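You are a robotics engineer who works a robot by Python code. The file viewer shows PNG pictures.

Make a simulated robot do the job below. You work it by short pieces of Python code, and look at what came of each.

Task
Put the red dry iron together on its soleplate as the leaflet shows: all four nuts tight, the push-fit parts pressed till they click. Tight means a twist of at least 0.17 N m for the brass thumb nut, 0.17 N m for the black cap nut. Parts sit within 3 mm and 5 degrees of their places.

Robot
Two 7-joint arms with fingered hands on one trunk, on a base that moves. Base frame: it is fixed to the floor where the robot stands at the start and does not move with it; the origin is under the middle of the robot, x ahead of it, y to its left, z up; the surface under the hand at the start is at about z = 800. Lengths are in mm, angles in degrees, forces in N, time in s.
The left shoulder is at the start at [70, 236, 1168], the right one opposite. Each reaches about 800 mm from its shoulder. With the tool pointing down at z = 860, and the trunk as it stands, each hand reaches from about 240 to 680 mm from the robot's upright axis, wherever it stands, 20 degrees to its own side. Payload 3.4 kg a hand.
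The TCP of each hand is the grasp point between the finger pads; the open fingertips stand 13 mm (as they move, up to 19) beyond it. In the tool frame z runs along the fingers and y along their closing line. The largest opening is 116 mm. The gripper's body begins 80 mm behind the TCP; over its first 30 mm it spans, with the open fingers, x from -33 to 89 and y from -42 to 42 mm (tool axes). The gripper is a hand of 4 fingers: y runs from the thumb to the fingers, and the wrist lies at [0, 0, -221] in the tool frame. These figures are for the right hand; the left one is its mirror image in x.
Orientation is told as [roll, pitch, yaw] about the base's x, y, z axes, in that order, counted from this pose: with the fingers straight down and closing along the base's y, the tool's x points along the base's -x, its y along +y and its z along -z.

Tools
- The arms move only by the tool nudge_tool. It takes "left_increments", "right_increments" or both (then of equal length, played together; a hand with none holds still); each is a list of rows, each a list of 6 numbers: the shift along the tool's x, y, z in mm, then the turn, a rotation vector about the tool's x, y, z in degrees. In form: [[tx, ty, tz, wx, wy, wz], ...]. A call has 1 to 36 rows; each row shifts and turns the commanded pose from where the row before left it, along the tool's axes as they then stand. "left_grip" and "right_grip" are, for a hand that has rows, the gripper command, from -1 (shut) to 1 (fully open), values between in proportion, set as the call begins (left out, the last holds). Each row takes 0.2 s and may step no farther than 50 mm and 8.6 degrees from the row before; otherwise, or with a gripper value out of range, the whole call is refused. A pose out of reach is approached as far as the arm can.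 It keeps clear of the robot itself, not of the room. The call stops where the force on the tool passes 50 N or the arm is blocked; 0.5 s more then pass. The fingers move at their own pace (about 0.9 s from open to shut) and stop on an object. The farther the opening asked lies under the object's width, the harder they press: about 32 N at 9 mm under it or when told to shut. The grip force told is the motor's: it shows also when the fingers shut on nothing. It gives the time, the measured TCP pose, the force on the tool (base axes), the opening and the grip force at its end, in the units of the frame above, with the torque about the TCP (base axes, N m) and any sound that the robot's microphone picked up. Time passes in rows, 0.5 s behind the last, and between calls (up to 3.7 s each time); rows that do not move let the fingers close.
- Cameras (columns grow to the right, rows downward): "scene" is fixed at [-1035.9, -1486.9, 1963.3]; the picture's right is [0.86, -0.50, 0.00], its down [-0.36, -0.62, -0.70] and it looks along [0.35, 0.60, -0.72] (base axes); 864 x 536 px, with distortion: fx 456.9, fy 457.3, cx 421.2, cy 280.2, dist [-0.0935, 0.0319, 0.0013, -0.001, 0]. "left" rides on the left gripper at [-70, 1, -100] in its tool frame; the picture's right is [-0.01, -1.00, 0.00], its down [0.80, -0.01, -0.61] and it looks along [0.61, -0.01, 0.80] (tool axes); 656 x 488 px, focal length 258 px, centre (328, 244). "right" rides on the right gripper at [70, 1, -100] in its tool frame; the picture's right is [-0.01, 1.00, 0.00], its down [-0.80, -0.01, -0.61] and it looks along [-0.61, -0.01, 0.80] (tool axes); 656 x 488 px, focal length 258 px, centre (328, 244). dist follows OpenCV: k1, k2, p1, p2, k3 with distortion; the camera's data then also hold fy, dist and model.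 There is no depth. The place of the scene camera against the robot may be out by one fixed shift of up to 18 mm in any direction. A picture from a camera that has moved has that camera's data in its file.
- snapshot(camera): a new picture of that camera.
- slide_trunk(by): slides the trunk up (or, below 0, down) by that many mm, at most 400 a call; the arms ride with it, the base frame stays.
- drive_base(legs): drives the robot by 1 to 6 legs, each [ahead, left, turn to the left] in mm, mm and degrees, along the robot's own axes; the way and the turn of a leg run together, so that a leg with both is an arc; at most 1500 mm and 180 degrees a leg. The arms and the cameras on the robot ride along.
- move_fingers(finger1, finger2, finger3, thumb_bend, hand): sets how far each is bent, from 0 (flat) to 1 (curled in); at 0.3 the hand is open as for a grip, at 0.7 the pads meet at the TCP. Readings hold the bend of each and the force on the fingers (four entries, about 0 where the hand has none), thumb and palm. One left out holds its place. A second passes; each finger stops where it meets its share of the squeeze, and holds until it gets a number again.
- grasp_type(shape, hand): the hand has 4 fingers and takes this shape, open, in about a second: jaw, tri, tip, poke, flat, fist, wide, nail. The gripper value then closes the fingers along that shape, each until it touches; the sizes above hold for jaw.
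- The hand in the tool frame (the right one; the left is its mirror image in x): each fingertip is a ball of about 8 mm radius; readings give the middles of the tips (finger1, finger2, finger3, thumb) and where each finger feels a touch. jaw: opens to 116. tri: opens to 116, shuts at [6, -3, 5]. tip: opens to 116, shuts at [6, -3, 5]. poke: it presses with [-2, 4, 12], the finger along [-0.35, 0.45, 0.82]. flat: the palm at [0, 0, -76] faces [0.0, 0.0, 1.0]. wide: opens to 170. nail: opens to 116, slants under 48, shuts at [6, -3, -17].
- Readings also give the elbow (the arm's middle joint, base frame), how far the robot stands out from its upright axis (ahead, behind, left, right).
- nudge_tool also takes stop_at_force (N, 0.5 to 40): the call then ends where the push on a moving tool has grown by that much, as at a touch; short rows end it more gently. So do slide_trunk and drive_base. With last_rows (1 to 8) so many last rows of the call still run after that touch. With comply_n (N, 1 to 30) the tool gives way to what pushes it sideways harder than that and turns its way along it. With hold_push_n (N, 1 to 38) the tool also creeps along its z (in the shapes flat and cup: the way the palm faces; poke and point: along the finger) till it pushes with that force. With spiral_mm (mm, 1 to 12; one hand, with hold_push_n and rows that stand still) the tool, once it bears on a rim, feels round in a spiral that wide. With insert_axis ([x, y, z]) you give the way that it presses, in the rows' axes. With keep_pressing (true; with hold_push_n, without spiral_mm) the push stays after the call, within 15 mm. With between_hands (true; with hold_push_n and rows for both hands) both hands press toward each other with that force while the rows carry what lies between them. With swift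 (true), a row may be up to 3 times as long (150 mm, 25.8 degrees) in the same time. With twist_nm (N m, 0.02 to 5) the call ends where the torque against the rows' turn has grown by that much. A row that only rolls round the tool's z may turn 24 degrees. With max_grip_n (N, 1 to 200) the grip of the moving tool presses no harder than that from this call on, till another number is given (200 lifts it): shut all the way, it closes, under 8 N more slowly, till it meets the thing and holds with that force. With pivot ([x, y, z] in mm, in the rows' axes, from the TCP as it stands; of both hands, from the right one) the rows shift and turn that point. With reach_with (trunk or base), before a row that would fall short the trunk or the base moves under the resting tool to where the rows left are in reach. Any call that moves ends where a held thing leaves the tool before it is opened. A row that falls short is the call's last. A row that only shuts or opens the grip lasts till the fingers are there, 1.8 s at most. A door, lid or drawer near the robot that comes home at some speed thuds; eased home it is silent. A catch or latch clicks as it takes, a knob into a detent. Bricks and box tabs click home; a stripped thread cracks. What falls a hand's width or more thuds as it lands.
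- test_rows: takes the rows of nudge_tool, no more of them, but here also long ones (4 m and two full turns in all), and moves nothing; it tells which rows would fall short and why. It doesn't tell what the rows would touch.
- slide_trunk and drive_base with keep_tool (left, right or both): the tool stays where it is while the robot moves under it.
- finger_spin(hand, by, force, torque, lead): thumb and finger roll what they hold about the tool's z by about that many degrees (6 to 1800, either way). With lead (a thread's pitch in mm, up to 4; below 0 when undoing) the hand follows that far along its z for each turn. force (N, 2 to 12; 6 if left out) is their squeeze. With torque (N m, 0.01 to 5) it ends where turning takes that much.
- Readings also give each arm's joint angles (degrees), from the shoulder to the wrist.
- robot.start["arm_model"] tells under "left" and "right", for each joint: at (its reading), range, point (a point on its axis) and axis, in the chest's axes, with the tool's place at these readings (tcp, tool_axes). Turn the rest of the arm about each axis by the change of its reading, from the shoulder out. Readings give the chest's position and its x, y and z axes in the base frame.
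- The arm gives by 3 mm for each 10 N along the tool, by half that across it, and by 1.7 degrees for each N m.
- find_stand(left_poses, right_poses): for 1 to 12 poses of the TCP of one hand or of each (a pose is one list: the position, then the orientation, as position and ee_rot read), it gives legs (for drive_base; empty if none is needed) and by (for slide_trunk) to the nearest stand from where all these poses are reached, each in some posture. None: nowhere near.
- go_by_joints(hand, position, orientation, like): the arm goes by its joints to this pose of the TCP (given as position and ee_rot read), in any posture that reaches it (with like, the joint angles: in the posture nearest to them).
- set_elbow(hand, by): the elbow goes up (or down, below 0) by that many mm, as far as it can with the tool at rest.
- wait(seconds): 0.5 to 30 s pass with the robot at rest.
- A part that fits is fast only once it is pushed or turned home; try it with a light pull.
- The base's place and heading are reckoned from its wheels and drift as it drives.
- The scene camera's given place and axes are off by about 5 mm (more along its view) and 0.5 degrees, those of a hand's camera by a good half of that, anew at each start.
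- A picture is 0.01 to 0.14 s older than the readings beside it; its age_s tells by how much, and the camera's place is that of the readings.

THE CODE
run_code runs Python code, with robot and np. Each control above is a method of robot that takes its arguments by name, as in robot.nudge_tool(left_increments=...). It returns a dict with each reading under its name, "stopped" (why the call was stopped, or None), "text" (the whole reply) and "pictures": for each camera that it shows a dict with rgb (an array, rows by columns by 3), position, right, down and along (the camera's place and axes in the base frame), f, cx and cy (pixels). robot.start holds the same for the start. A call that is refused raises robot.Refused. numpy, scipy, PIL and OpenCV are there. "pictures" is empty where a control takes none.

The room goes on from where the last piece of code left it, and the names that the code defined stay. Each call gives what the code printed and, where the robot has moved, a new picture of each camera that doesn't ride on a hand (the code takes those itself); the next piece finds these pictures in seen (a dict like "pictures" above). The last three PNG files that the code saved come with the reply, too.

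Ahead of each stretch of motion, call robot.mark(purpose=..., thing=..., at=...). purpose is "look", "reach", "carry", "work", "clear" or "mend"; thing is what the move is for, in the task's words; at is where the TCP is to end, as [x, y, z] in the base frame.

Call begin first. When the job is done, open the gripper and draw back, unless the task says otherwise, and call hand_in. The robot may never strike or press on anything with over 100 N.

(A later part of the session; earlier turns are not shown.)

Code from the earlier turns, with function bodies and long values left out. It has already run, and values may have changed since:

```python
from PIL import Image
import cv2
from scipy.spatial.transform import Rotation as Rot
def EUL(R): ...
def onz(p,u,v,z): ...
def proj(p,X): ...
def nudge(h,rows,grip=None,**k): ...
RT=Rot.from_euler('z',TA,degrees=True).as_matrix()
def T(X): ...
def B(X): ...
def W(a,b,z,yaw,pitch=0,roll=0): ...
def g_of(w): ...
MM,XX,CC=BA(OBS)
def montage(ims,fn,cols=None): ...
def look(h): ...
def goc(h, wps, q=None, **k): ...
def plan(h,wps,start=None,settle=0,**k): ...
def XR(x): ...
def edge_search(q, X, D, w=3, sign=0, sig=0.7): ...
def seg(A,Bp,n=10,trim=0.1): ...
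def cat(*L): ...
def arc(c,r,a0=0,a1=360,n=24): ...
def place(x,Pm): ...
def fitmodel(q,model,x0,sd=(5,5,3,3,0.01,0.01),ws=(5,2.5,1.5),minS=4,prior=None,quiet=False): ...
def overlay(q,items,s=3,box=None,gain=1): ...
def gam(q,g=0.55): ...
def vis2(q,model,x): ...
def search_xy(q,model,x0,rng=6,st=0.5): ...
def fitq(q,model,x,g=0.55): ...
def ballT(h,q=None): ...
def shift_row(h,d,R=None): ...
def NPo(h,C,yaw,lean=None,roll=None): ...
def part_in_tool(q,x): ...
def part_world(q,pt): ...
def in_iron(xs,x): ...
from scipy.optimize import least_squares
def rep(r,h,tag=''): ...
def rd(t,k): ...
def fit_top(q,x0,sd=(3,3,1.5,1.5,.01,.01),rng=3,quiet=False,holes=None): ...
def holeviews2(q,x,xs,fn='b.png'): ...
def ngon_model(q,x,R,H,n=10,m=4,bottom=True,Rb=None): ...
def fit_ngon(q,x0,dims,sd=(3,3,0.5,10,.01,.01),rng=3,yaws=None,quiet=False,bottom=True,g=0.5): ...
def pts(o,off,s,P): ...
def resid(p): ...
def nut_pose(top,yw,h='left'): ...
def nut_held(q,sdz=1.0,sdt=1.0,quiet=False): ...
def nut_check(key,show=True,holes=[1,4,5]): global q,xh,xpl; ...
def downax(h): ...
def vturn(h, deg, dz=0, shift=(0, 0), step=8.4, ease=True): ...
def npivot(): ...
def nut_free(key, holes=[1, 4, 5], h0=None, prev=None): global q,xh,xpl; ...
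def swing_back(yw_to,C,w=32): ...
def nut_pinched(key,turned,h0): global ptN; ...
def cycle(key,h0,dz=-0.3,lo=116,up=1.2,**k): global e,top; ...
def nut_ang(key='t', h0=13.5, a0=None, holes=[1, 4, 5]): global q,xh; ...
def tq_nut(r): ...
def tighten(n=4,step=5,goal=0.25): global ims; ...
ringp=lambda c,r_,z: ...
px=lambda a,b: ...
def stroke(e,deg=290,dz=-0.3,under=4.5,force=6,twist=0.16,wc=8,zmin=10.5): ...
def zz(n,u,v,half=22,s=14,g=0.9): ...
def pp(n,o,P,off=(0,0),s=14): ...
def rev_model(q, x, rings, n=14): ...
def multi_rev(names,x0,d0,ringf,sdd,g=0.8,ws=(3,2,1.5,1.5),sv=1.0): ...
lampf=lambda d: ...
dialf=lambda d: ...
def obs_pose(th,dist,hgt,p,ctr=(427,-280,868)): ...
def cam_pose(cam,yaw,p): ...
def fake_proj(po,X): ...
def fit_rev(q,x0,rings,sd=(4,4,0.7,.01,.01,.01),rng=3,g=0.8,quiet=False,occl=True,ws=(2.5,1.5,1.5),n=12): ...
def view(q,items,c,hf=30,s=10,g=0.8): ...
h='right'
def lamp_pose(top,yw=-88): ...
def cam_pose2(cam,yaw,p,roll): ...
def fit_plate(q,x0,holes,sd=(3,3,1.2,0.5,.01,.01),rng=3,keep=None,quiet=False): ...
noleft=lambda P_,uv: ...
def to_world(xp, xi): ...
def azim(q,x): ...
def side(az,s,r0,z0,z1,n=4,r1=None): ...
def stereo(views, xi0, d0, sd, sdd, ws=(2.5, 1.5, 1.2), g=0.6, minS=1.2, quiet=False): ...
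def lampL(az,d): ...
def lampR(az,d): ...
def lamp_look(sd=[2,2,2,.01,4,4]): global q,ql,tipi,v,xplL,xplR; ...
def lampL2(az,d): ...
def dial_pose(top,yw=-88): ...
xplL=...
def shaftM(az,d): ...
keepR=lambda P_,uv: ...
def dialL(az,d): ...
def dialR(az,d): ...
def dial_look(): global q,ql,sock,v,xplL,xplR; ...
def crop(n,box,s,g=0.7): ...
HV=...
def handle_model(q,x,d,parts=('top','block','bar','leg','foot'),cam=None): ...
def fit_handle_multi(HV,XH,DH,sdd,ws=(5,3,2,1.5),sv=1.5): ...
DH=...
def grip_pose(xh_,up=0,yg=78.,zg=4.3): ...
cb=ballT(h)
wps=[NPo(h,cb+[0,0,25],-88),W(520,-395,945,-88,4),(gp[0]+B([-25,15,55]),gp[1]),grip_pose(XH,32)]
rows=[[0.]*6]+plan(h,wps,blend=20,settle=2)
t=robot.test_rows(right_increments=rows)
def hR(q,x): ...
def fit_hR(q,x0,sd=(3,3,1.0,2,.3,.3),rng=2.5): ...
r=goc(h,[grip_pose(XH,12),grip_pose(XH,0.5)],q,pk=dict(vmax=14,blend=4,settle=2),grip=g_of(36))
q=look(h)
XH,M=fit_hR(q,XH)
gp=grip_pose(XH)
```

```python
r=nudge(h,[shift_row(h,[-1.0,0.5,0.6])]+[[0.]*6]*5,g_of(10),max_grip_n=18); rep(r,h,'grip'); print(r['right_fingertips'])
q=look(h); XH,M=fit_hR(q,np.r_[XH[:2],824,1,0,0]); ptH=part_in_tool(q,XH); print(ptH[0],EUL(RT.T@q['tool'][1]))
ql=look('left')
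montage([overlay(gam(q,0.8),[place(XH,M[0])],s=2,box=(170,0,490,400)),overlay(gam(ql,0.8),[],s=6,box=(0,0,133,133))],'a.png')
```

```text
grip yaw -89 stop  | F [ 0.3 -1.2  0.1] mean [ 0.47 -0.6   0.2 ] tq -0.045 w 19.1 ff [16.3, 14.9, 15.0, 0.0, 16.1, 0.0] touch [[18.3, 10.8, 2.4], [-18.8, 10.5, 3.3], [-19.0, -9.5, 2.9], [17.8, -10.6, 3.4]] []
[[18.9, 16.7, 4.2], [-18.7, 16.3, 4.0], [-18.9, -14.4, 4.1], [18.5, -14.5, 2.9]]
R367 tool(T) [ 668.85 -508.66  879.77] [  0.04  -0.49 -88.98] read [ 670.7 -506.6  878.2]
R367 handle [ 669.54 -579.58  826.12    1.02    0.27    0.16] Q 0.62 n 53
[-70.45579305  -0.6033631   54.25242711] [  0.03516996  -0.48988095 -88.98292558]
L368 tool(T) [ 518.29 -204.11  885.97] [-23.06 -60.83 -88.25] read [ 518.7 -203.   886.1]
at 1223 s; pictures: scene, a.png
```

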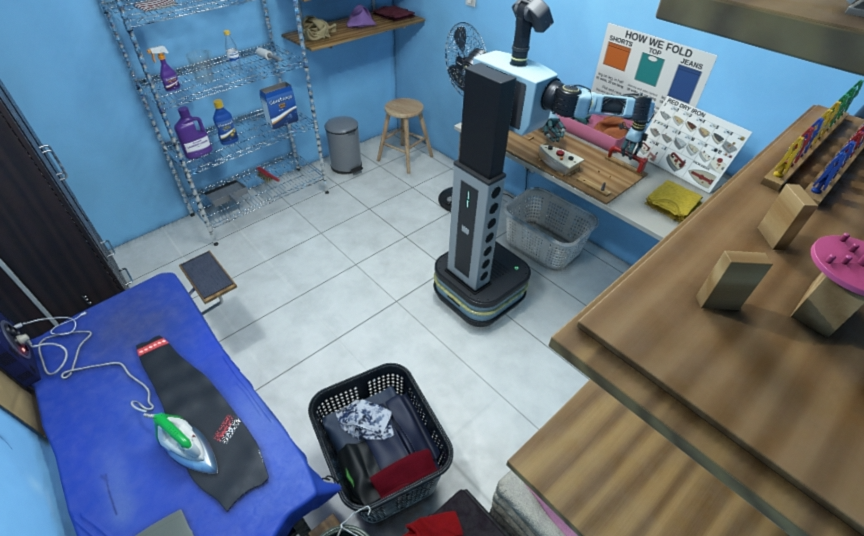

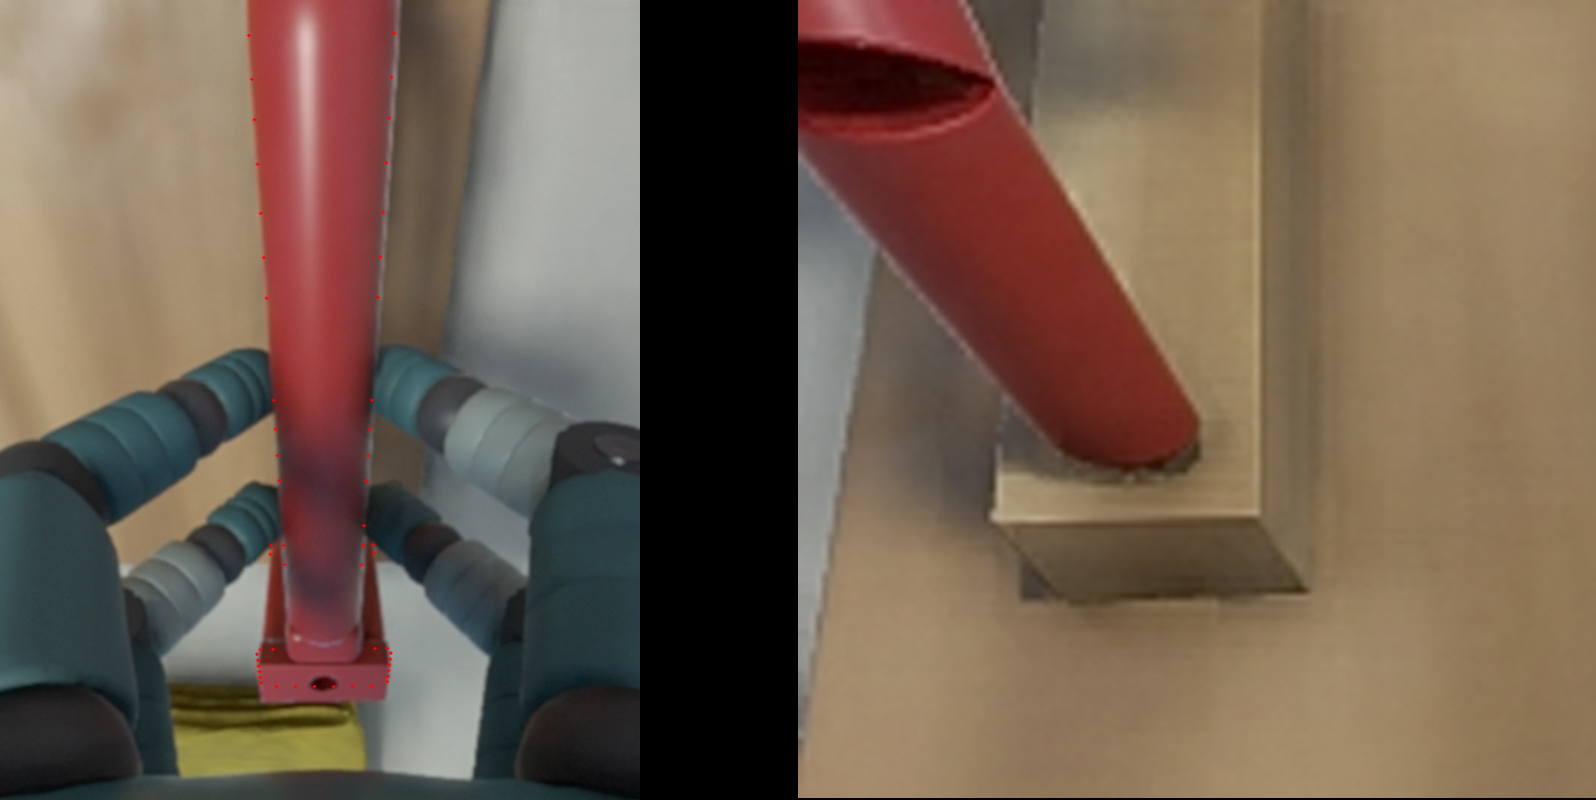

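```python
XH,M=fit_hR(q,[670.0,-586.0,825.8,1,0,0],rng=1.0); ptH=part_in_tool(q,XH); print(ptH[0])
def handle_pose(x):
    p,Q_=XR(np.array(x,float)); R=Q_@ptH[1].T; return (p-R@ptH[0],R)
xplR=np.array([425.6,-354.4,867.7,-0.05,0,0]); HH=T(place(xplR,[0,-25,0]))
wps=[handle_pose(np.r_[XH[:2],XH[2]+22,XH[3:]]),handle_pose([610,-560,885,0.8,0,0]),handle_pose([480,-465,905,0.3,0,0]),handle_pose([HH[0]+3,HH[1]-5,905,0,0,0]),handle_pose([HH[0],HH[1],886,xplR[3],0,0])]
rows=plan(h,wps,start=q['tool'],blend=14,vmax=34,settle=2); t=robot.test_rows(right_increments=rows); print(len(rows),t['text'][:200])
if 'short' not in t['text'] and abs(ptH[0][0]+77.5)<2.5:
    robot.mark(purpose='carry',thing='red handle',at=handle_pose([HH[0],HH[1],868,0,0,0])[0].tolist())
    r=nudge(h,rows); rep(r,h,'carry')
    q=look(h); ql=look('left')
    Image.fromarray(overlay(gam(q,0.8),[],s=3,box=(170,0,490,400))).save('a.png')
    Image.fromarray(overlay(gam(ql,0.7),[],s=5,box=(280,0,560,240))).save('b.png')
```

```text
R367 handle [ 669.49 -585.79  828.18    0.87   -0.6    -0.06] Q 0.78 n 55
[-76.68279564  -0.75909911  52.2434796 ]
15 every row is in reach
right fingertips at the last pose, as now bent (base frame): [[485.0, -203.0, 933.0], [491.0, -241.0, 933.0], [461.0, -246.0, 933.0], [454.0, -210.0, 934.0]]
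carry yaw -90 stop  | F [ 0.8  0.1 -0.7] mean [ 0.21  0.15 -0.92] tq -0.056 w 19.1 ff [15.2, 15.9, 15.4, 0.0, 15.6, 0.1] touch [[18.7, 11.4, 3.0], [-19.1, 11.0, 3.4], [-19.2, -10.0, 3.1], [18.4, -9.7, 1.2]] []
R369 tool(T) [ 428.45 -301.3   937.54] [ -0.07   0.11 -89.82] read [ 427.8 -300.3  938.5]
L370 tool(T) [ 518.31 -203.43  886.92] [-22.64 -60.95 -88.62] read [ 518.4 -202.2  886.5]
at 1227 s; pictures: scene, a.png, b.png
```

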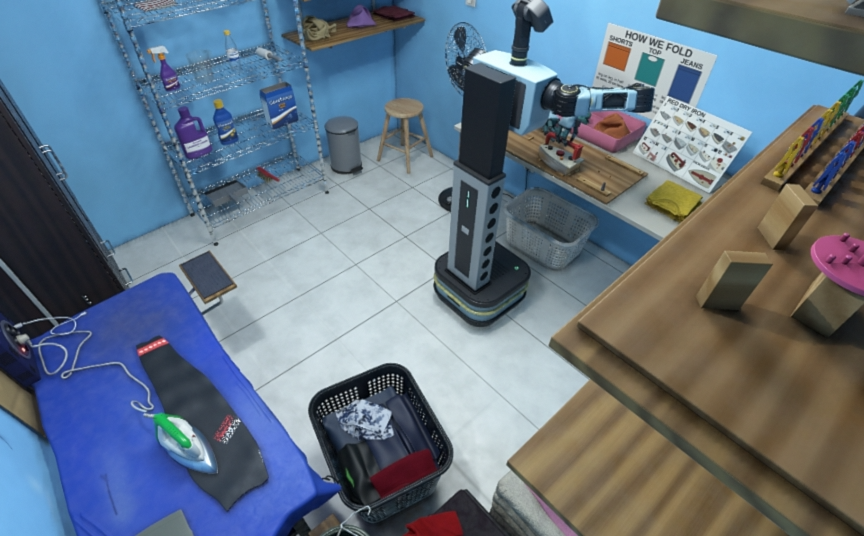

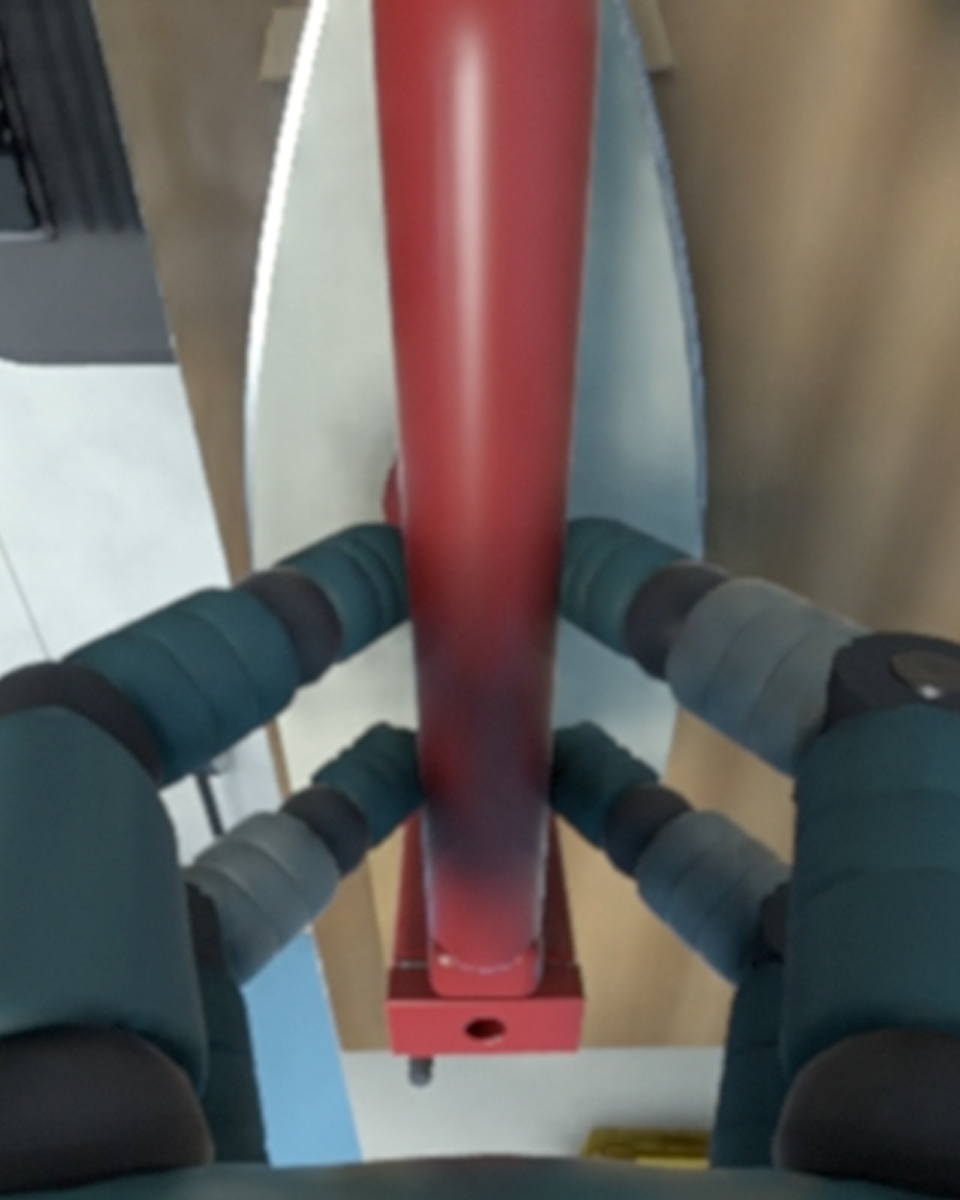

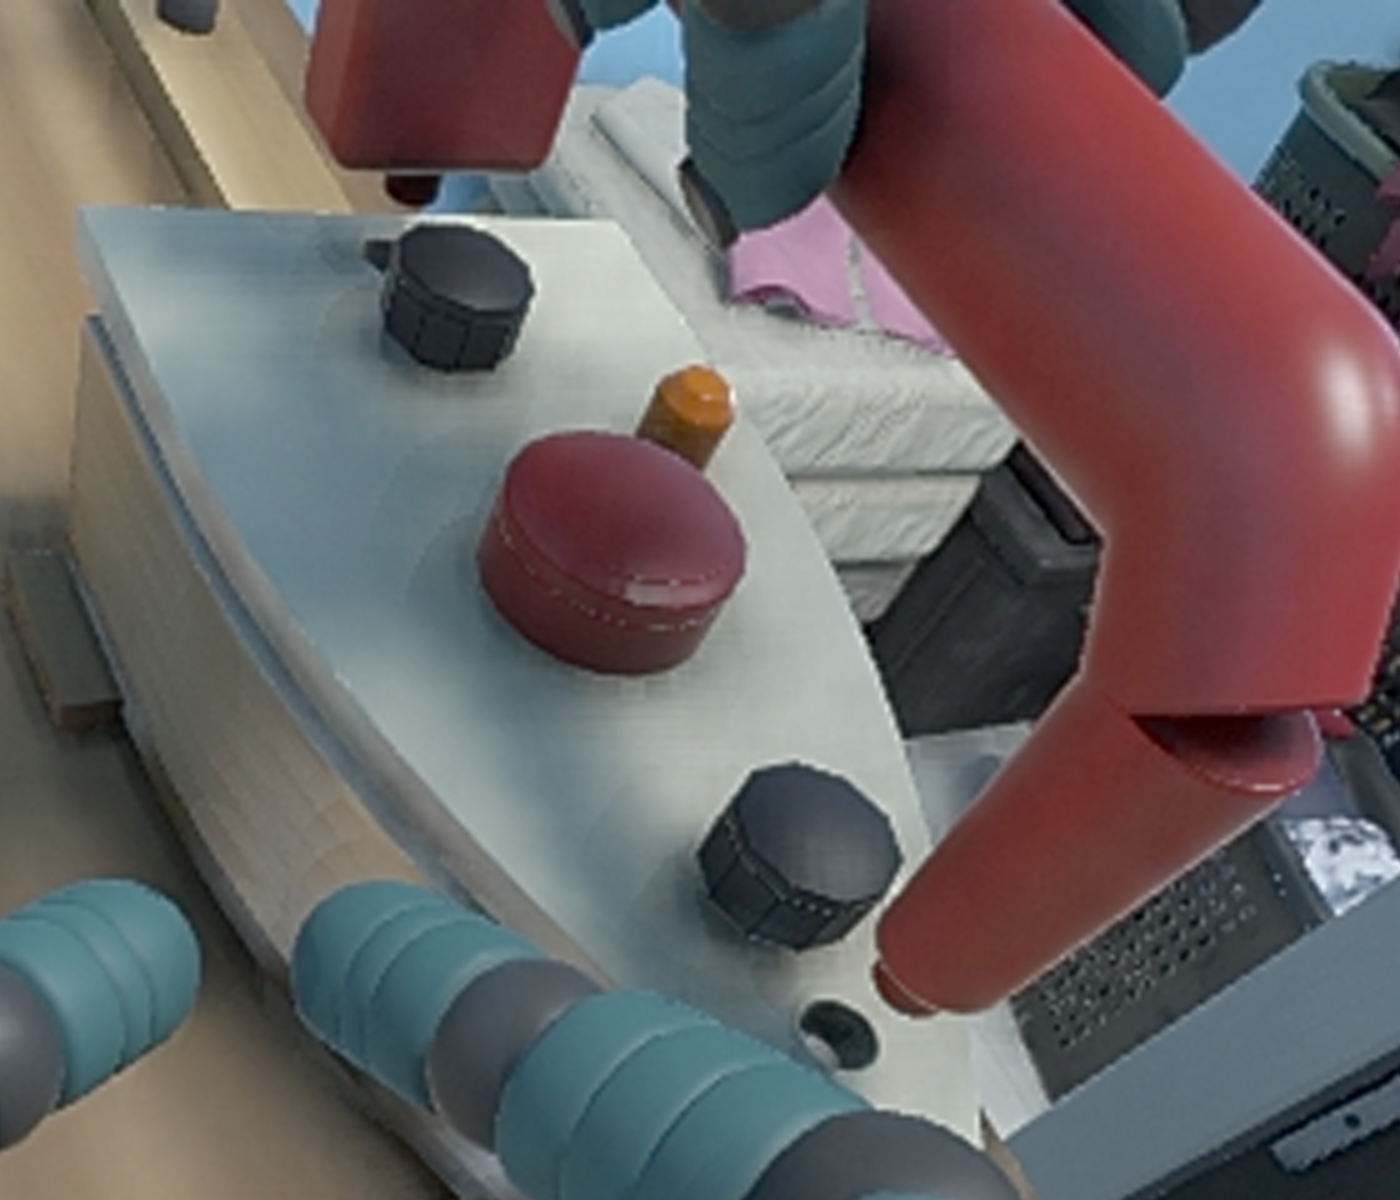

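```python
def stereo2(views,xi0,d0,sd,sdd,ws=(2.5,1.5,1.2),g=0.7,minS=1.8,quiet=False):
    # views: (picture, plate pose, model function(cam in part frame,d), pixel sigma)
    v=np.r_[xi0,d0].astype(float); v0=v.copy(); S=np.r_[sd,sdd]
    for w in ws:
        obs=[]
        for qq,xp,mf,sg in views:
            x=to_world(xp,v[:6]); p,Q_=XR(x); cam=Q_.T@(qq['position']-p); M=mf(cam,v[6:]); uv,nv,m=edge_search(gam(qq,g),place(x,M[0]),M[1]@Q_.T,w); obs.append((uv,nv,m>minS,cam))
        def f(y):
            E=[]
            for (qq,xp,mf,sg),(uv,nv,ok,cam) in zip(views,obs):
                x=to_world(xp,y[:6]); e=((proj(qq,place(x,mf(cam,y[6:])[0]))-uv)*nv).sum(1)[ok]/sg; E.append(np.sign(e)*np.sqrt(2*np.log1p(e*e/2)))
            return np.r_[np.concatenate(E),(y-v0)/S]
        s=least_squares(f,v); v=s.x
    err=np.sqrt(np.diag(np.linalg.inv(s.jac.T@s.jac)))
    if not quiet: print('stereo',v.round(2),'\n    +-',err.round(2))
    P_=[]
    for qq,xp,mf,sg in views:
        x=to_world(xp,v[:6]); p,Q_=XR(x); P_.append(place(x,mf(Q_.T@(qq['position']-p),v[6:])[0]))
    return v,P_
PEGS=[True]
def dh(d): D=DH.copy(); D[[4,5,6,7,9,10]]=d[2:8]; return D
def handleL(cam,d):
    rp,Lp=d[:2]; D=dh(d); M=handle_model(ql,np.zeros(6),D,('block','bar','leg','foot'),cam); ok=~((M[0][:,2]>35)&(M[0][:,1]<112)); L=[(M[0][ok],M[1][ok])]
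    if PEGS[0]:
        az=np.degrees(np.arctan2(cam[1],cam[0])); L.append(arc([0,0,-Lp],rp,az-85,az+85,8))
        az=np.degrees(np.arctan2(cam[1]-D[8],cam[0])); L.append(arc([0,D[8],-Lp],rp,az-60,az+60,7))
    return cat(*L)
def handleR(cam,d):
    D=dh(d); D[4]=d[8]; M=handle_model(q,np.zeros(6),D,('top','block','bar'),cam); P_=M[0]
    ok=~((P_[:,2]<1)&(np.abs(P_[:,0])<17))&~((P_[:,2]>35)&(P_[:,1]>45)&(P_[:,1]<108))&~((P_[:,2]>1)&(P_[:,2]<11)); L=[(M[0][ok],M[1][ok])]
    e=np.array([cam[0],cam[2]-D[5]]); al=np.arctan2(e[1],e[0]); be=np.arccos(D[4]/np.linalg.norm(e))
    for s in (1,-1):
        o=np.array([D[4]*np.cos(al+s*be),0,D[5]+D[4]*np.sin(al+s*be)]); L.append(seg(o+[0,136,0],o+[0,146,0],3,0.0))
    return cat(*L)
keepL=lambda P_,uv: ~((P_[:,0]<0)&(P_[:,1]>120))
keepR2=lambda P_,uv: (np.abs(P_[:,0])>14)
xplL,MpL=fit_plate(ql,xplL,[4],sd=(3,3,3,.5,.5,.5),rng=1.5,keep=keepL)
xplR,Mp=fit_plate(q,xplR,[4],sd=(2,1,0.7,0.4,.01,.01),rng=1.0,keep=keepR2)
x=part_world(q,ptH); xi0=np.r_[in_iron(xplR,x),x[3]-xplR[3],x[4:]]; print(xi0)
d0=np.r_[4.4,8,DH[[4,5,6,7,9,10]],10.7]
v,P_=stereo2([(ql,xplL,handleL,0.3),(q,xplR,handleR,0.6)],xi0,d0,[3,3,3,1,2,3],[.5,2,.2,.5,.2,.3,.5,.5,.2],ws=(5,3,2,1.2))
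def peg_err(v):
    Qi=Rot.from_euler('zxy',v[3:6],degrees=True).as_matrix()
    er=v[:3]+Qi@[0,0,-v[7]]-[0,-25,0]; ef=v[:3]+Qi@[0,DH[8],-v[7]]-[0,141.1,0]; print('rear peg',er.round(2),'front peg',ef.round(2)); return er,ef
er,ef=peg_err(v)
Image.fromarray(overlay(gam(q,0.8),[place(xplR,Mp[0]),P_[1]],s=3,box=(220,0,440,380))).save('a.png')
Image.fromarray(overlay(gam(ql,0.7),[place(xplL,MpL[0]),P_[0]],s=5,box=(280,0,580,240))).save('b.png')
```

```text
L370 plate [ 426.64 -354.23  868.05    0.11    0.05   -0.2 ] Q 0.94 n 79
R369 plate [ 426.37 -354.3   868.     -0.04    0.      0.  ] Q 0.83 n 46
[  1.51437217 -23.57330979  17.13727003   0.07193834   0.00673986   0.05394728]
stereo [  1.16 -23.24  18.78  -0.08  -0.5    0.3    4.49   7.48  10.85  53.17   8.12  10.17  38.3   18.    10.66] 
    +- [0.13 0.1  0.1  0.04 0.07 0.18 0.18 0.19 0.05 0.17 0.1  0.12 0.2  0.32 0.05]
rear peg [ 1.13  1.69 11.29] front peg [1.34 1.69 9.85]
at 1227 s; pictures: a.png, b.png
```

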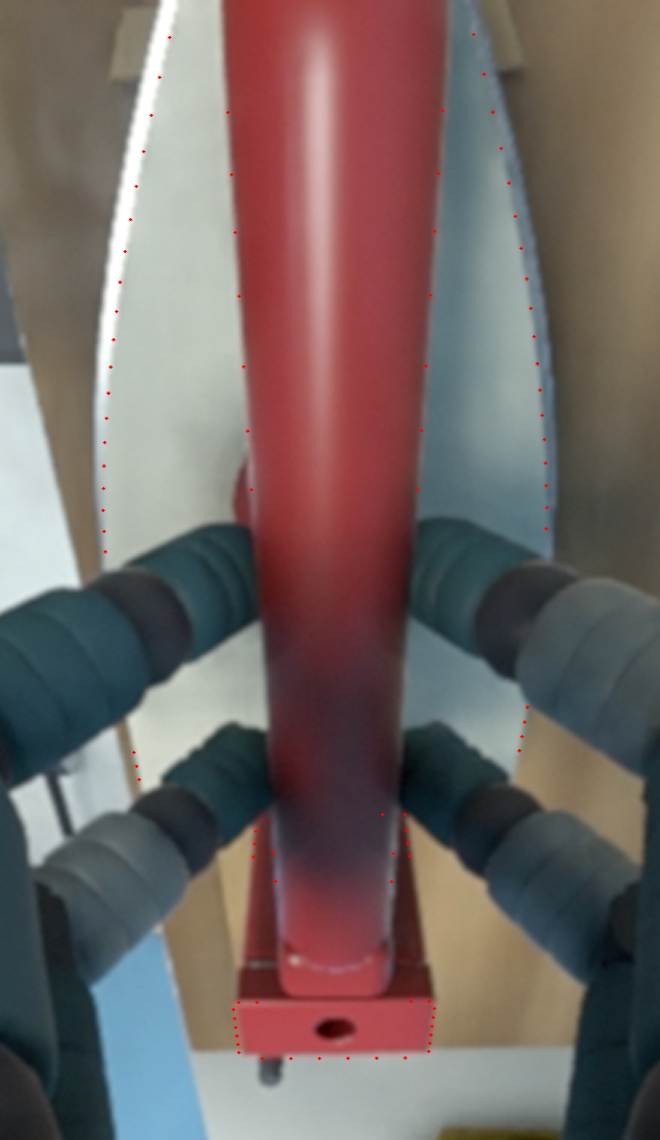

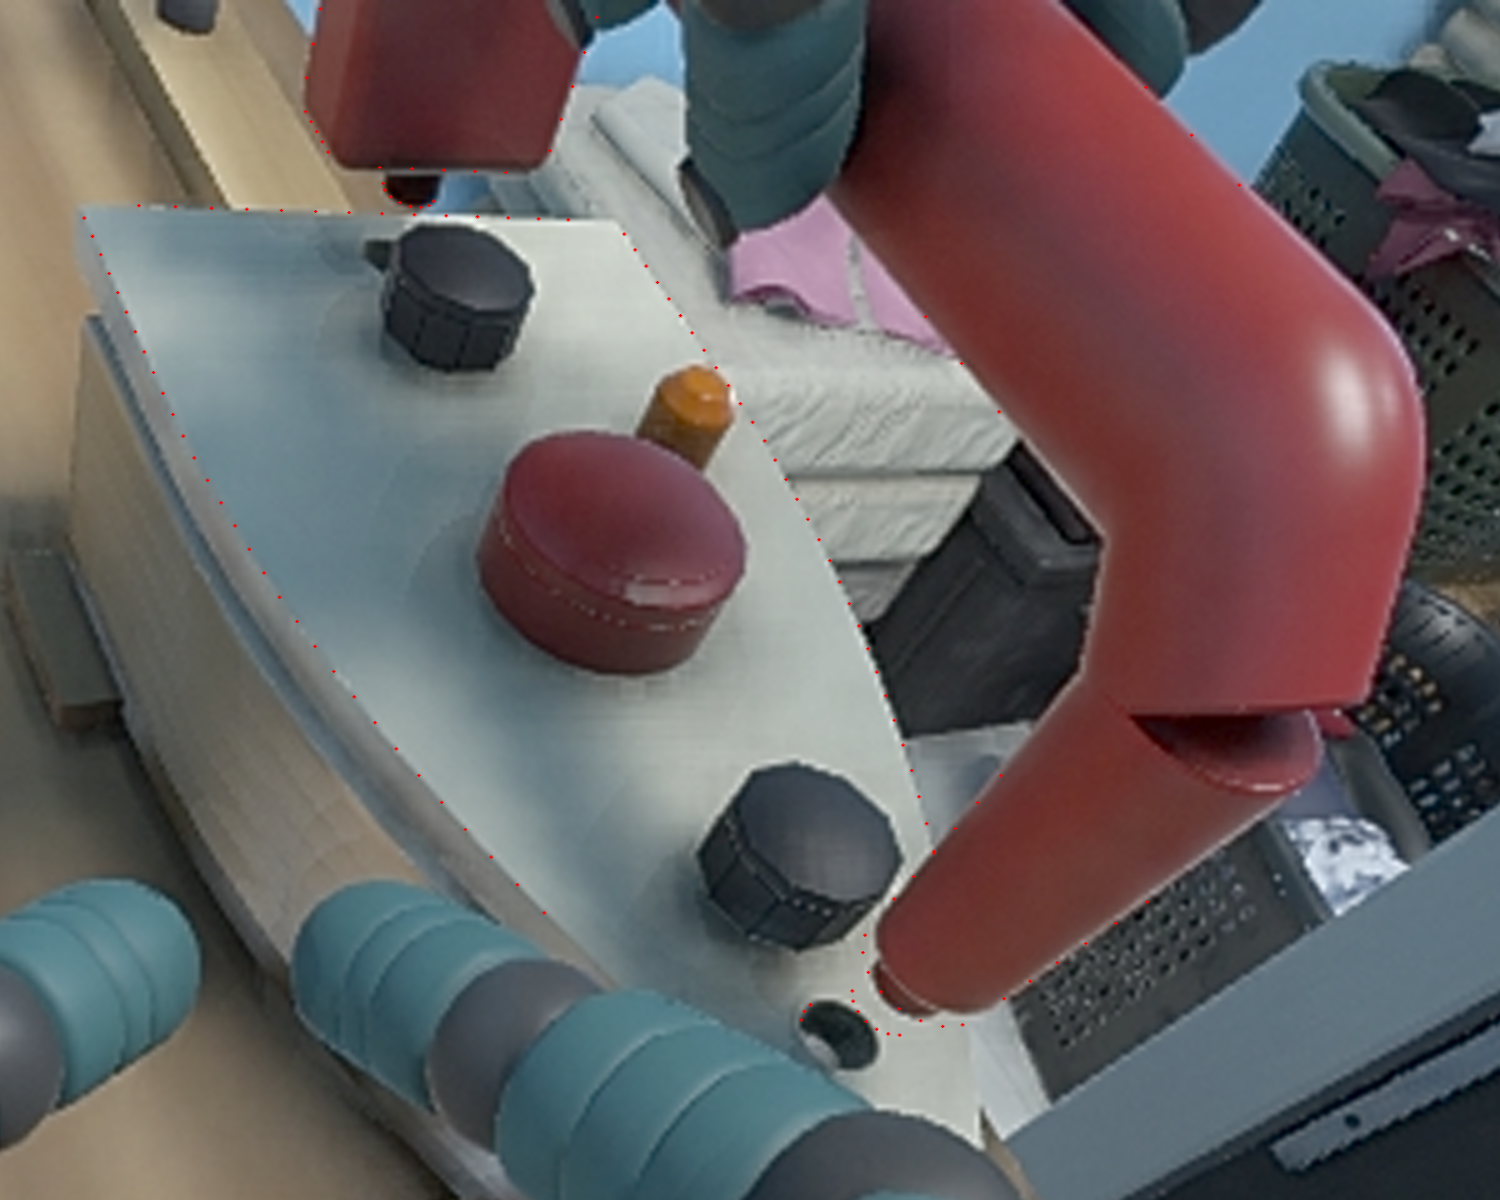

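```python
xi0=v[:6].copy(); xi0[4]=0.7; d0=np.r_[4.4,7.5,10.7,51.8,7.95,9.9,38.2,17.9,10.65]
v,P_=stereo2([(ql,xplL,handleL,0.3),(q,xplR,handleR,0.6)],xi0,d0,[3,3,3,1,2,3],[.5,2,.2,.5,.2,.3,.5,.5,.2],ws=(2.5,2,1.5,1.2))
er,ef=peg_err(v)
v2,P2=stereo2([(ql,xplL,handleL,0.3)],v[:6],v[6:],[3,3,3,1,2,3],[.1,.2,.1,.3,.1,.1,.2,.2,.2],ws=(1.5,1.2)); peg_err(v2)
HO=place(xplL,np.vstack([arc([0,141.1,0],5.45,n=12)[0],arc([0,-25,0],5.45,n=12)[0]]))
montage([view(ql,[P_[0],HO],place(xplL,[0,-25,14]),35,12,0.7),view(ql,[P_[0],HO],place(xplL,[0,141,14]),35,12,0.7)],'a.png')
```

```text
stereo [  1.19 -23.09  17.36   0.07   0.7    0.61   4.33   6.04  10.81  52.04   8.39  10.38  38.64  17.47  10.63] 
    +- [0.12 0.1  0.1  0.04 0.06 0.18 0.17 0.17 0.05 0.15 0.09 0.11 0.2  0.35 0.05]
rear peg [ 1.13  1.98 11.32] front peg [ 0.94  1.97 13.34]
stereo [  1.15 -23.13  17.54   0.12   0.64   1.07   4.35   6.18  10.81  52.09   8.46  10.4   38.71  17.42  10.63] 
    +- [0.18 0.28 0.16 0.15 0.14 0.4  0.08 0.12 0.06 0.24 0.07 0.08 0.15 0.18 0.2 ]
rear peg [ 1.03  1.94 11.36] front peg [ 0.71  1.93 13.22]
at 1227 s; pictures: a.png
```

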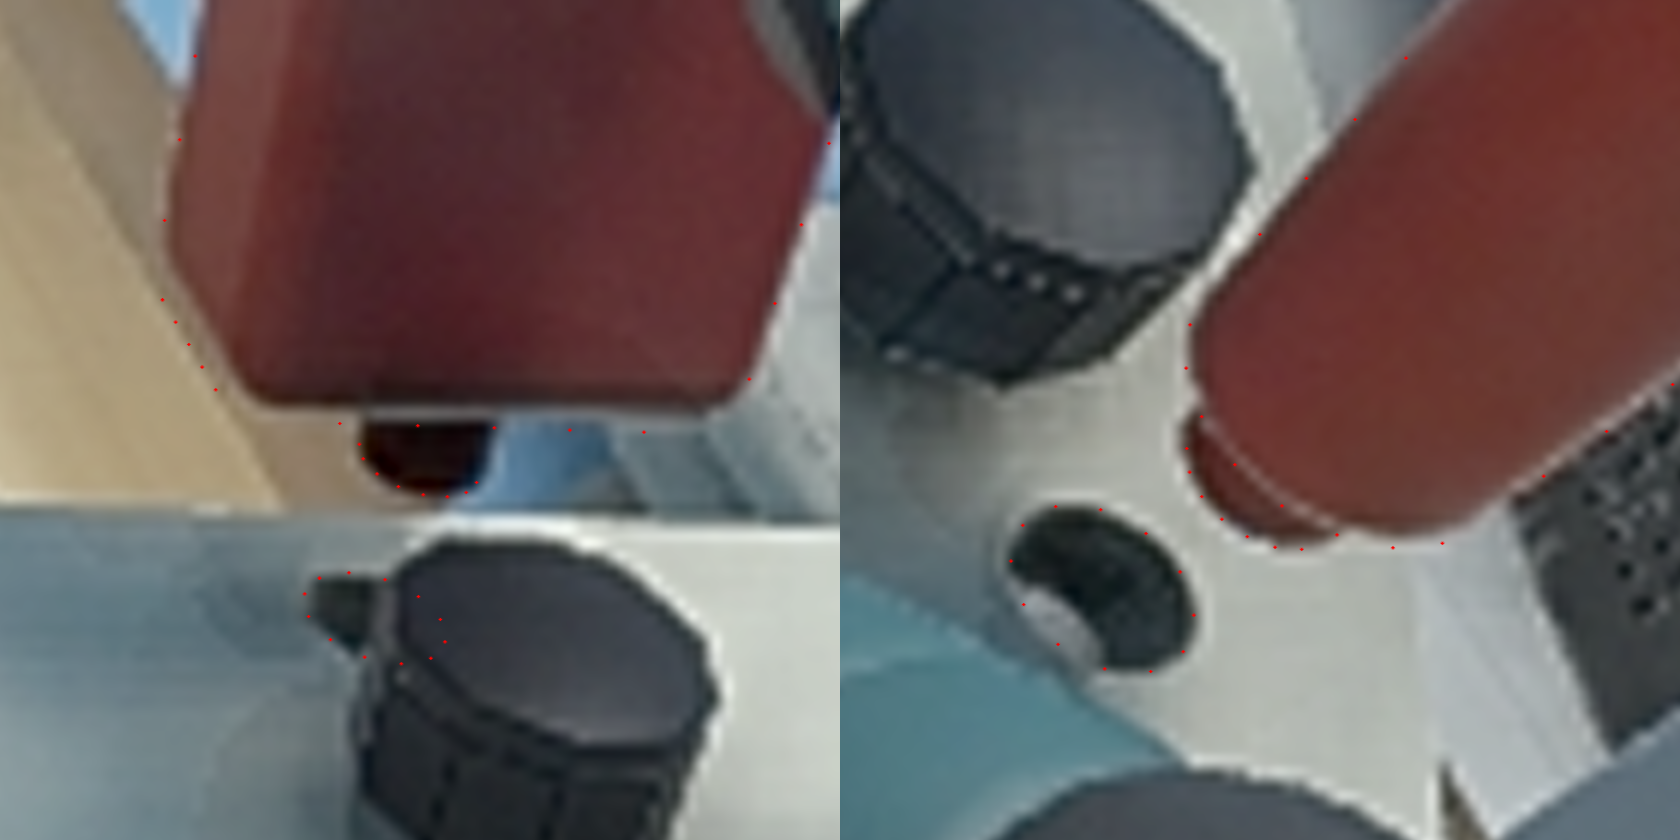

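```python
ptH=part_in_tool(q,to_world(xplR,v[:6])); dHs=v[6:].copy(); vH=v.copy()
def handle_look(xi=None,sd=[2,2,2,.7,1,1.5],ws=(2.5,2,1.5,1.2)):
    global q,ql,xplL,xplR,v,er,ef
    q=look(h); ql=look('left')
    xplL,MpL=fit_plate(ql,xplL,[4] if PEGS[0] else [],sd=(3,3,3,.5,.5,.5),rng=1.5,keep=keepL) if PEGS[0] else fit_top(ql,xplL,sd=(1,1,1,.3,.3,.3),rng=1,holes=[])
    xplR,Mp=fit_plate(q,xplR,[4],sd=(2,1,0.7,0.4,.01,.01),rng=1.0,keep=keepR2)
    x=part_world(q,ptH); xi0=np.r_[in_iron(xplR,x),x[3]-xplR[3],x[4:]] if xi is None else xi; print('tool alone',np.round(xi0,2))
    v,P_=stereo2([(ql,xplL,handleL,0.3),(q,xplR,handleR,0.7)],xi0,dHs,sd,[.05]*9,ws=ws); er,ef=peg_err(v)
    HO=place(xplL,np.vstack([arc([0,141.1,0],5.45,n=12)[0],arc([0,-25,0],5.45,n=12)[0]]))
    montage([view(ql,[P_[0],HO],place(xplL,[0,-25,10]),35,12,0.7),view(ql,[P_[0],HO],place(xplL,[0,141,8]),35,12,0.7)],'a.png')
tgt=to_world(xplR,np.array([0,-25,8.3,0,0,0.2])); mid=to_world(xplR,np.array([0.1,-24.8,13.5,0,0.1,0.3]))
r=goc(h,[handle_pose(mid),handle_pose(tgt)],q,pk=dict(vmax=5,blend=2,settle=2)); rep(r,h,'hover')
handle_look()
```

```text
hover yaw -90 stop  | F [ 0.4  0.6 -1.3] mean [ 0.09  0.41 -1.11] tq -0.018 w 19.1 ff [15.2, 15.9, 15.4, 0.0, 15.5, 0.0] touch [[18.9, 11.3, 3.2], [-19.2, 11.0, 2.4], [-18.9, -10.1, 3.8], [18.3, -10.7, 2.2]] []
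R371 tool(T) [ 426.19 -303.8   928.52] [  0.4   -0.77 -89.79] read [ 425.8 -303.1  927.3]
L372 tool(T) [ 518.31 -203.44  886.92] [-22.63 -60.95 -88.63] read [ 518.4 -202.1  886.5]
L372 plate [ 427.07 -353.25  868.36   -0.17    0.38   -0.61] Q 0.87 n 79
R371 plate [ 426.32 -354.72  868.45   -0.06   -0.      0.  ] Q 0.85 n 46
tool alone [ -0.54 -25.97   9.06   0.12  -0.18   0.14]
stereo [ -0.64 -26.65   9.58   0.19  -0.88   0.45   4.32   6.05  10.84  52.03   8.35  10.39  38.63  17.47  10.67] 
    +- [0.1  0.08 0.1  0.04 0.05 0.12 0.05 0.05 0.04 0.05 0.04 0.05 0.05 0.05 0.04]
rear peg [-0.68 -1.75  3.53] front peg [-1.25 -1.77  0.99]
at 1228 s; pictures: scene, a.png
```

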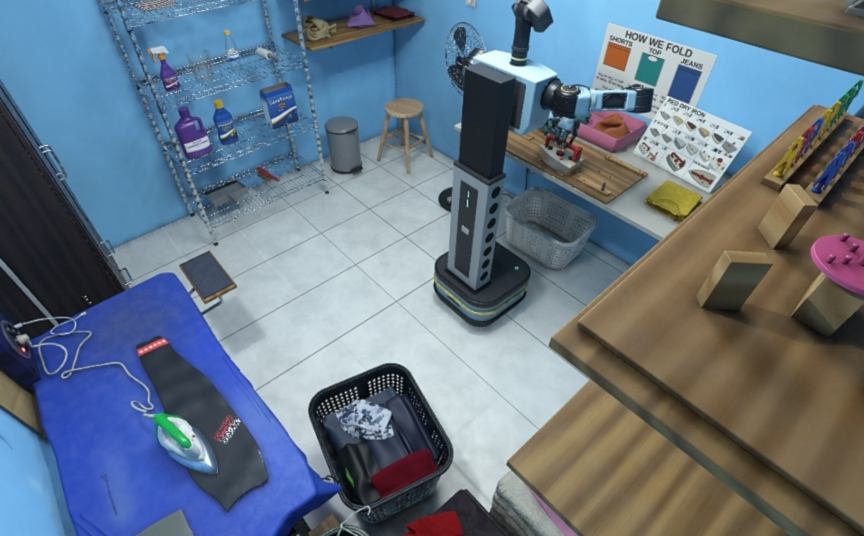

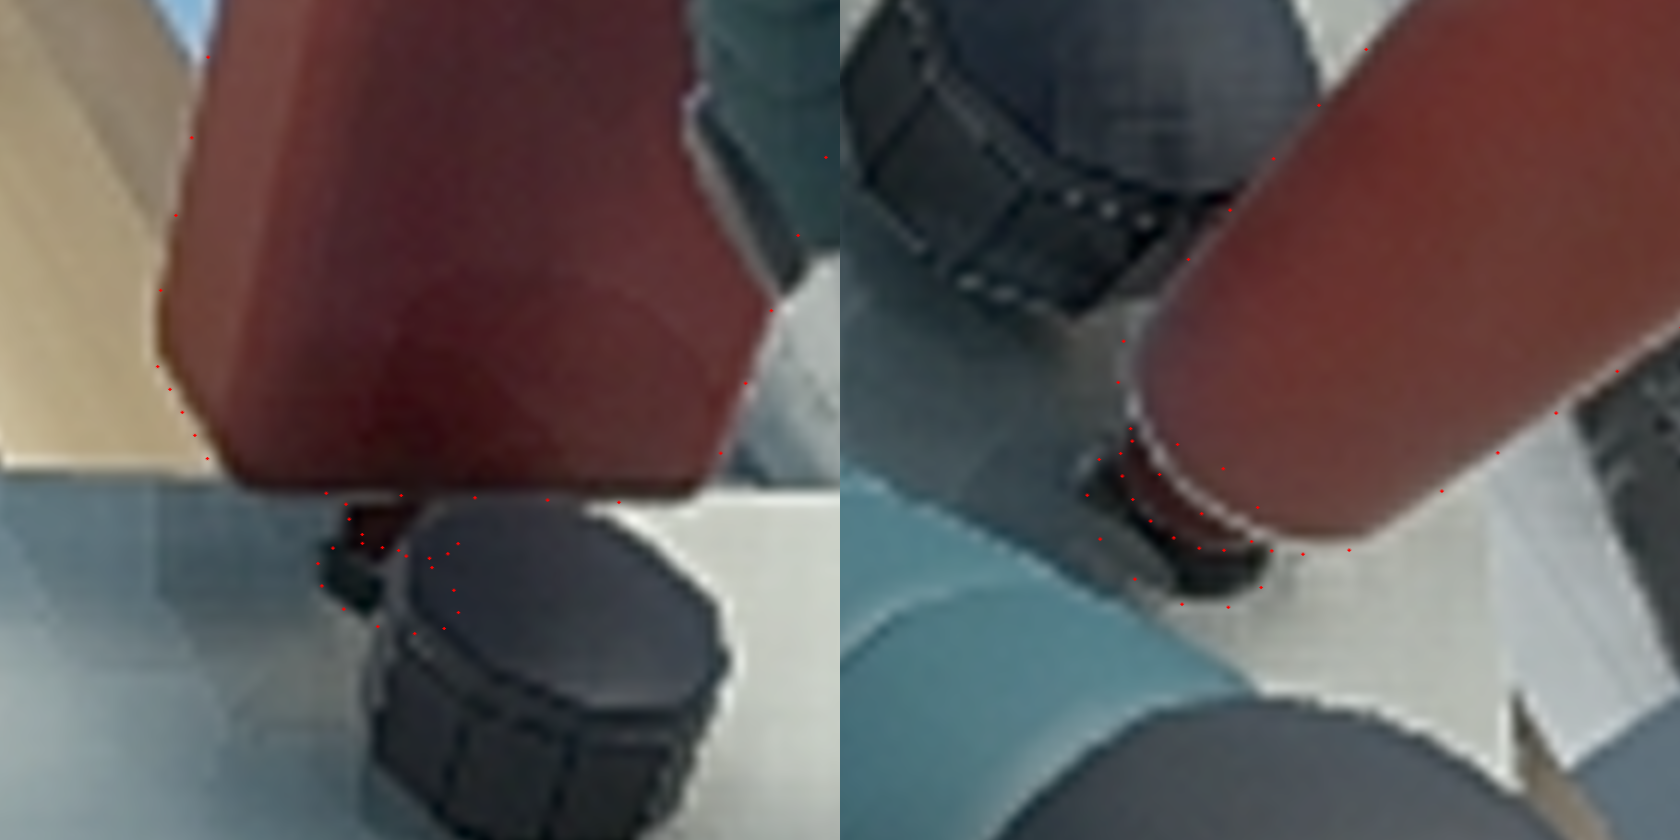

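```python
XPL0=np.array([426.64,-354.23,868.05,0.11,0.05,-0.2]); QL0=CC['L370']
def plate_from_ref(ql):
    # carry the plate's pose over from the reference picture by the image shift of what did not change
    A=cv2.cvtColor(QL0['rgb'],cv2.COLOR_RGB2GRAY).astype(np.float32); Bm=cv2.cvtColor(ql['rgb'],cv2.COLOR_RGB2GRAY).astype(np.float32)
    P3=place(XPL0,np.array([[54,-36,0],[50,10,0],[0,60,12],[0,118,13],[12,118,5],[0,0,13],[-32,28,12],[18,60,3],[56,-20,-45],[40,70,0]],float)); u0=proj(QL0,P3).astype(np.float32)
    u1,st,er_=cv2.calcOpticalFlowPyrLK(QL0['rgb'],ql['rgb'],u0[:,None].copy(),None,winSize=(15,15),maxLevel=1); d=u1[:,0]-u0
    return d
print(plate_from_ref(ql).round(2).tolist())
def handle_look(xi=None,sd=[2,2,2,.7,1,1.5],ws=(2.5,2,1.5,1.2),new=True):
    global q,ql,xplL,xplR,v,er,ef
    if new: q=look(h); ql=look('left')
    sh=np.median(plate_from_ref(ql),axis=0); print('left picture shift',sh.round(2))
    ql2=dict(QL0,rgb=cv2.warpAffine(ql['rgb'],np.array([[1,0,-sh[0]],[0,1,-sh[1]]],float),(656,488),flags=cv2.INTER_CUBIC))
    xplR,Mp=fit_plate(q,xplR,[4],sd=(2,1,0.7,0.4,.01,.01),rng=1.0,keep=keepR2)
    x=part_world(q,ptH); xi0=np.r_[in_iron(xplR,x),x[3]-xplR[3],x[4:]] if xi is None else xi; print('tool alone',np.round(xi0,2))
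    v,P_=stereo2([(ql2,XPL0,handleL,0.3),(q,xplR,handleR,0.7)],xi0,dHs,sd,[.05]*9,ws=ws); er,ef=peg_err(v)
    HO=place(XPL0,np.vstack([arc([0,141.1,0],5.45,n=12)[0],arc([0,-25,0],5.45,n=12)[0]]))
    montage([view(ql2,[P_[0],HO],place(XPL0,[0,-25,10]),35,12,0.7),view(ql2,[P_[0],HO],place(XPL0,[0,141,8]),35,12,0.7)],'a.png')
handle_look(new=False)
```

```text
[[-0.05999999865889549, 0.3199999928474426], [0.3700000047683716, 0.8600000143051147], [4.179999828338623, -1.0], [31.809999465942383, 26.100000381469727], [-0.20999999344348907, -0.8999999761581421], [-0.18000000715255737, -0.17000000178813934], [0.05000000074505806, -0.09000000357627869], [-0.05000000074505806, -0.17000000178813934], [-0.15000000596046448, -0.009999999776482582], [-1.5700000524520874, -1.8200000524520874]]
left picture shift [-0.06 -0.13]
R371 plate [ 426.29 -354.73  868.47   -0.07   -0.      0.  ] Q 0.84 n 45
tool alone [ -0.51 -25.96   9.04   0.13  -0.18   0.14]
stereo [ -0.41 -25.87   9.77   0.06  -0.7   -0.12   4.33   6.05  10.86  52.05   8.37  10.4   38.63  17.47  10.65] 
    +- [0.1  0.08 0.1  0.04 0.05 0.12 0.05 0.05 0.04 0.05 0.04 0.05 0.05 0.05 0.04]
rear peg [-0.4  -0.95  3.72] front peg [-0.58 -0.96  1.69]
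at 1228 s; pictures: a.png
```

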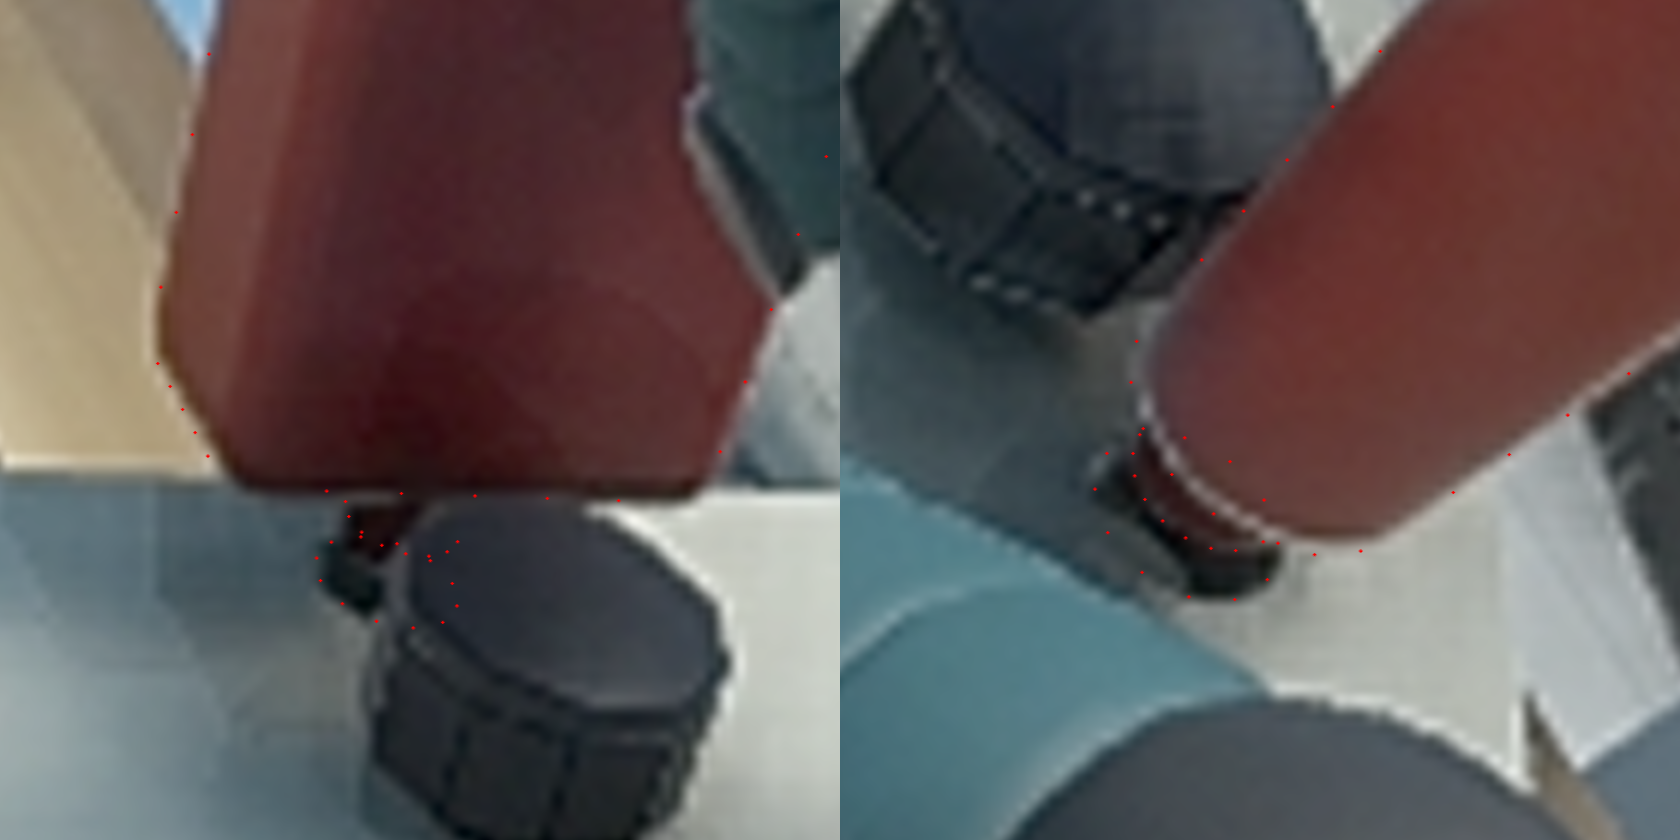

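```python
robot.mark(purpose='work',thing='red handle',at=handle_pose(to_world(xplR,np.array([0,-25,0,0,0,0.])))[0].tolist())
row=shift_row(h,[0.5,0.85,0]); row[4]=0.4
r=nudge(h,[row]+[[0.]*6]*9,pivot=[5.,0,58.],hold_push_n=4,insert_axis=downax(h)); rep(r,h,'set in'); print(r['right_torque'],r['right_fingertips'])
PEGS[0]=False
handle_look()
```

```text
|| heard: snap
set in yaw -90 stop  | F [-0.8  0.5  1.7] mean [0.51 0.05 0.66] tq -0.004 w 19.0 ff [15.0, 15.4, 16.1, 0.1, 13.8, 0.1] touch [[18.7, 11.9, 2.3], [-19.3, 10.9, 3.1], [-19.1, -10.7, 2.3], [18.8, -11.3, 3.1]] ['heard: snap']
[-0.01, 0.0, -0.02] [[19.2, 15.4, 3.7], [-18.7, 16.3, 4.0], [-18.9, -14.4, 4.1], [17.8, -16.0, 4.1]]
R373 tool(T) [ 426.27 -302.52  920.28] [  0.04  -0.34 -89.96] read [ 426.9 -302.3  920. ]
L374 tool(T) [ 518.16 -203.25  887.04] [-22.62 -60.98 -88.63] read [ 518.2 -201.9  886.5]
left picture shift [ 0.5  -0.41]
R373 plate [ 425.3  -354.64  869.33   -0.12   -0.      0.  ] Q 0.80 n 44
tool alone [  0.04 -24.38  -0.61   0.01   0.24   0.5 ]
stereo [  0.74 -25.27  -0.85   0.15   0.5   -0.41   4.33   6.04  10.85  52.06   8.42  10.39  38.65  17.47  10.61] 
    +- [0.12 0.08 0.12 0.04 0.06 0.15 0.05 0.05 0.04 0.05 0.04 0.05 0.05 0.05 0.04]
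rear peg [ 0.79 -0.22 -6.89] front peg [ 0.34 -0.22 -5.44]
at 1230 s; pictures: scene, a.png
```

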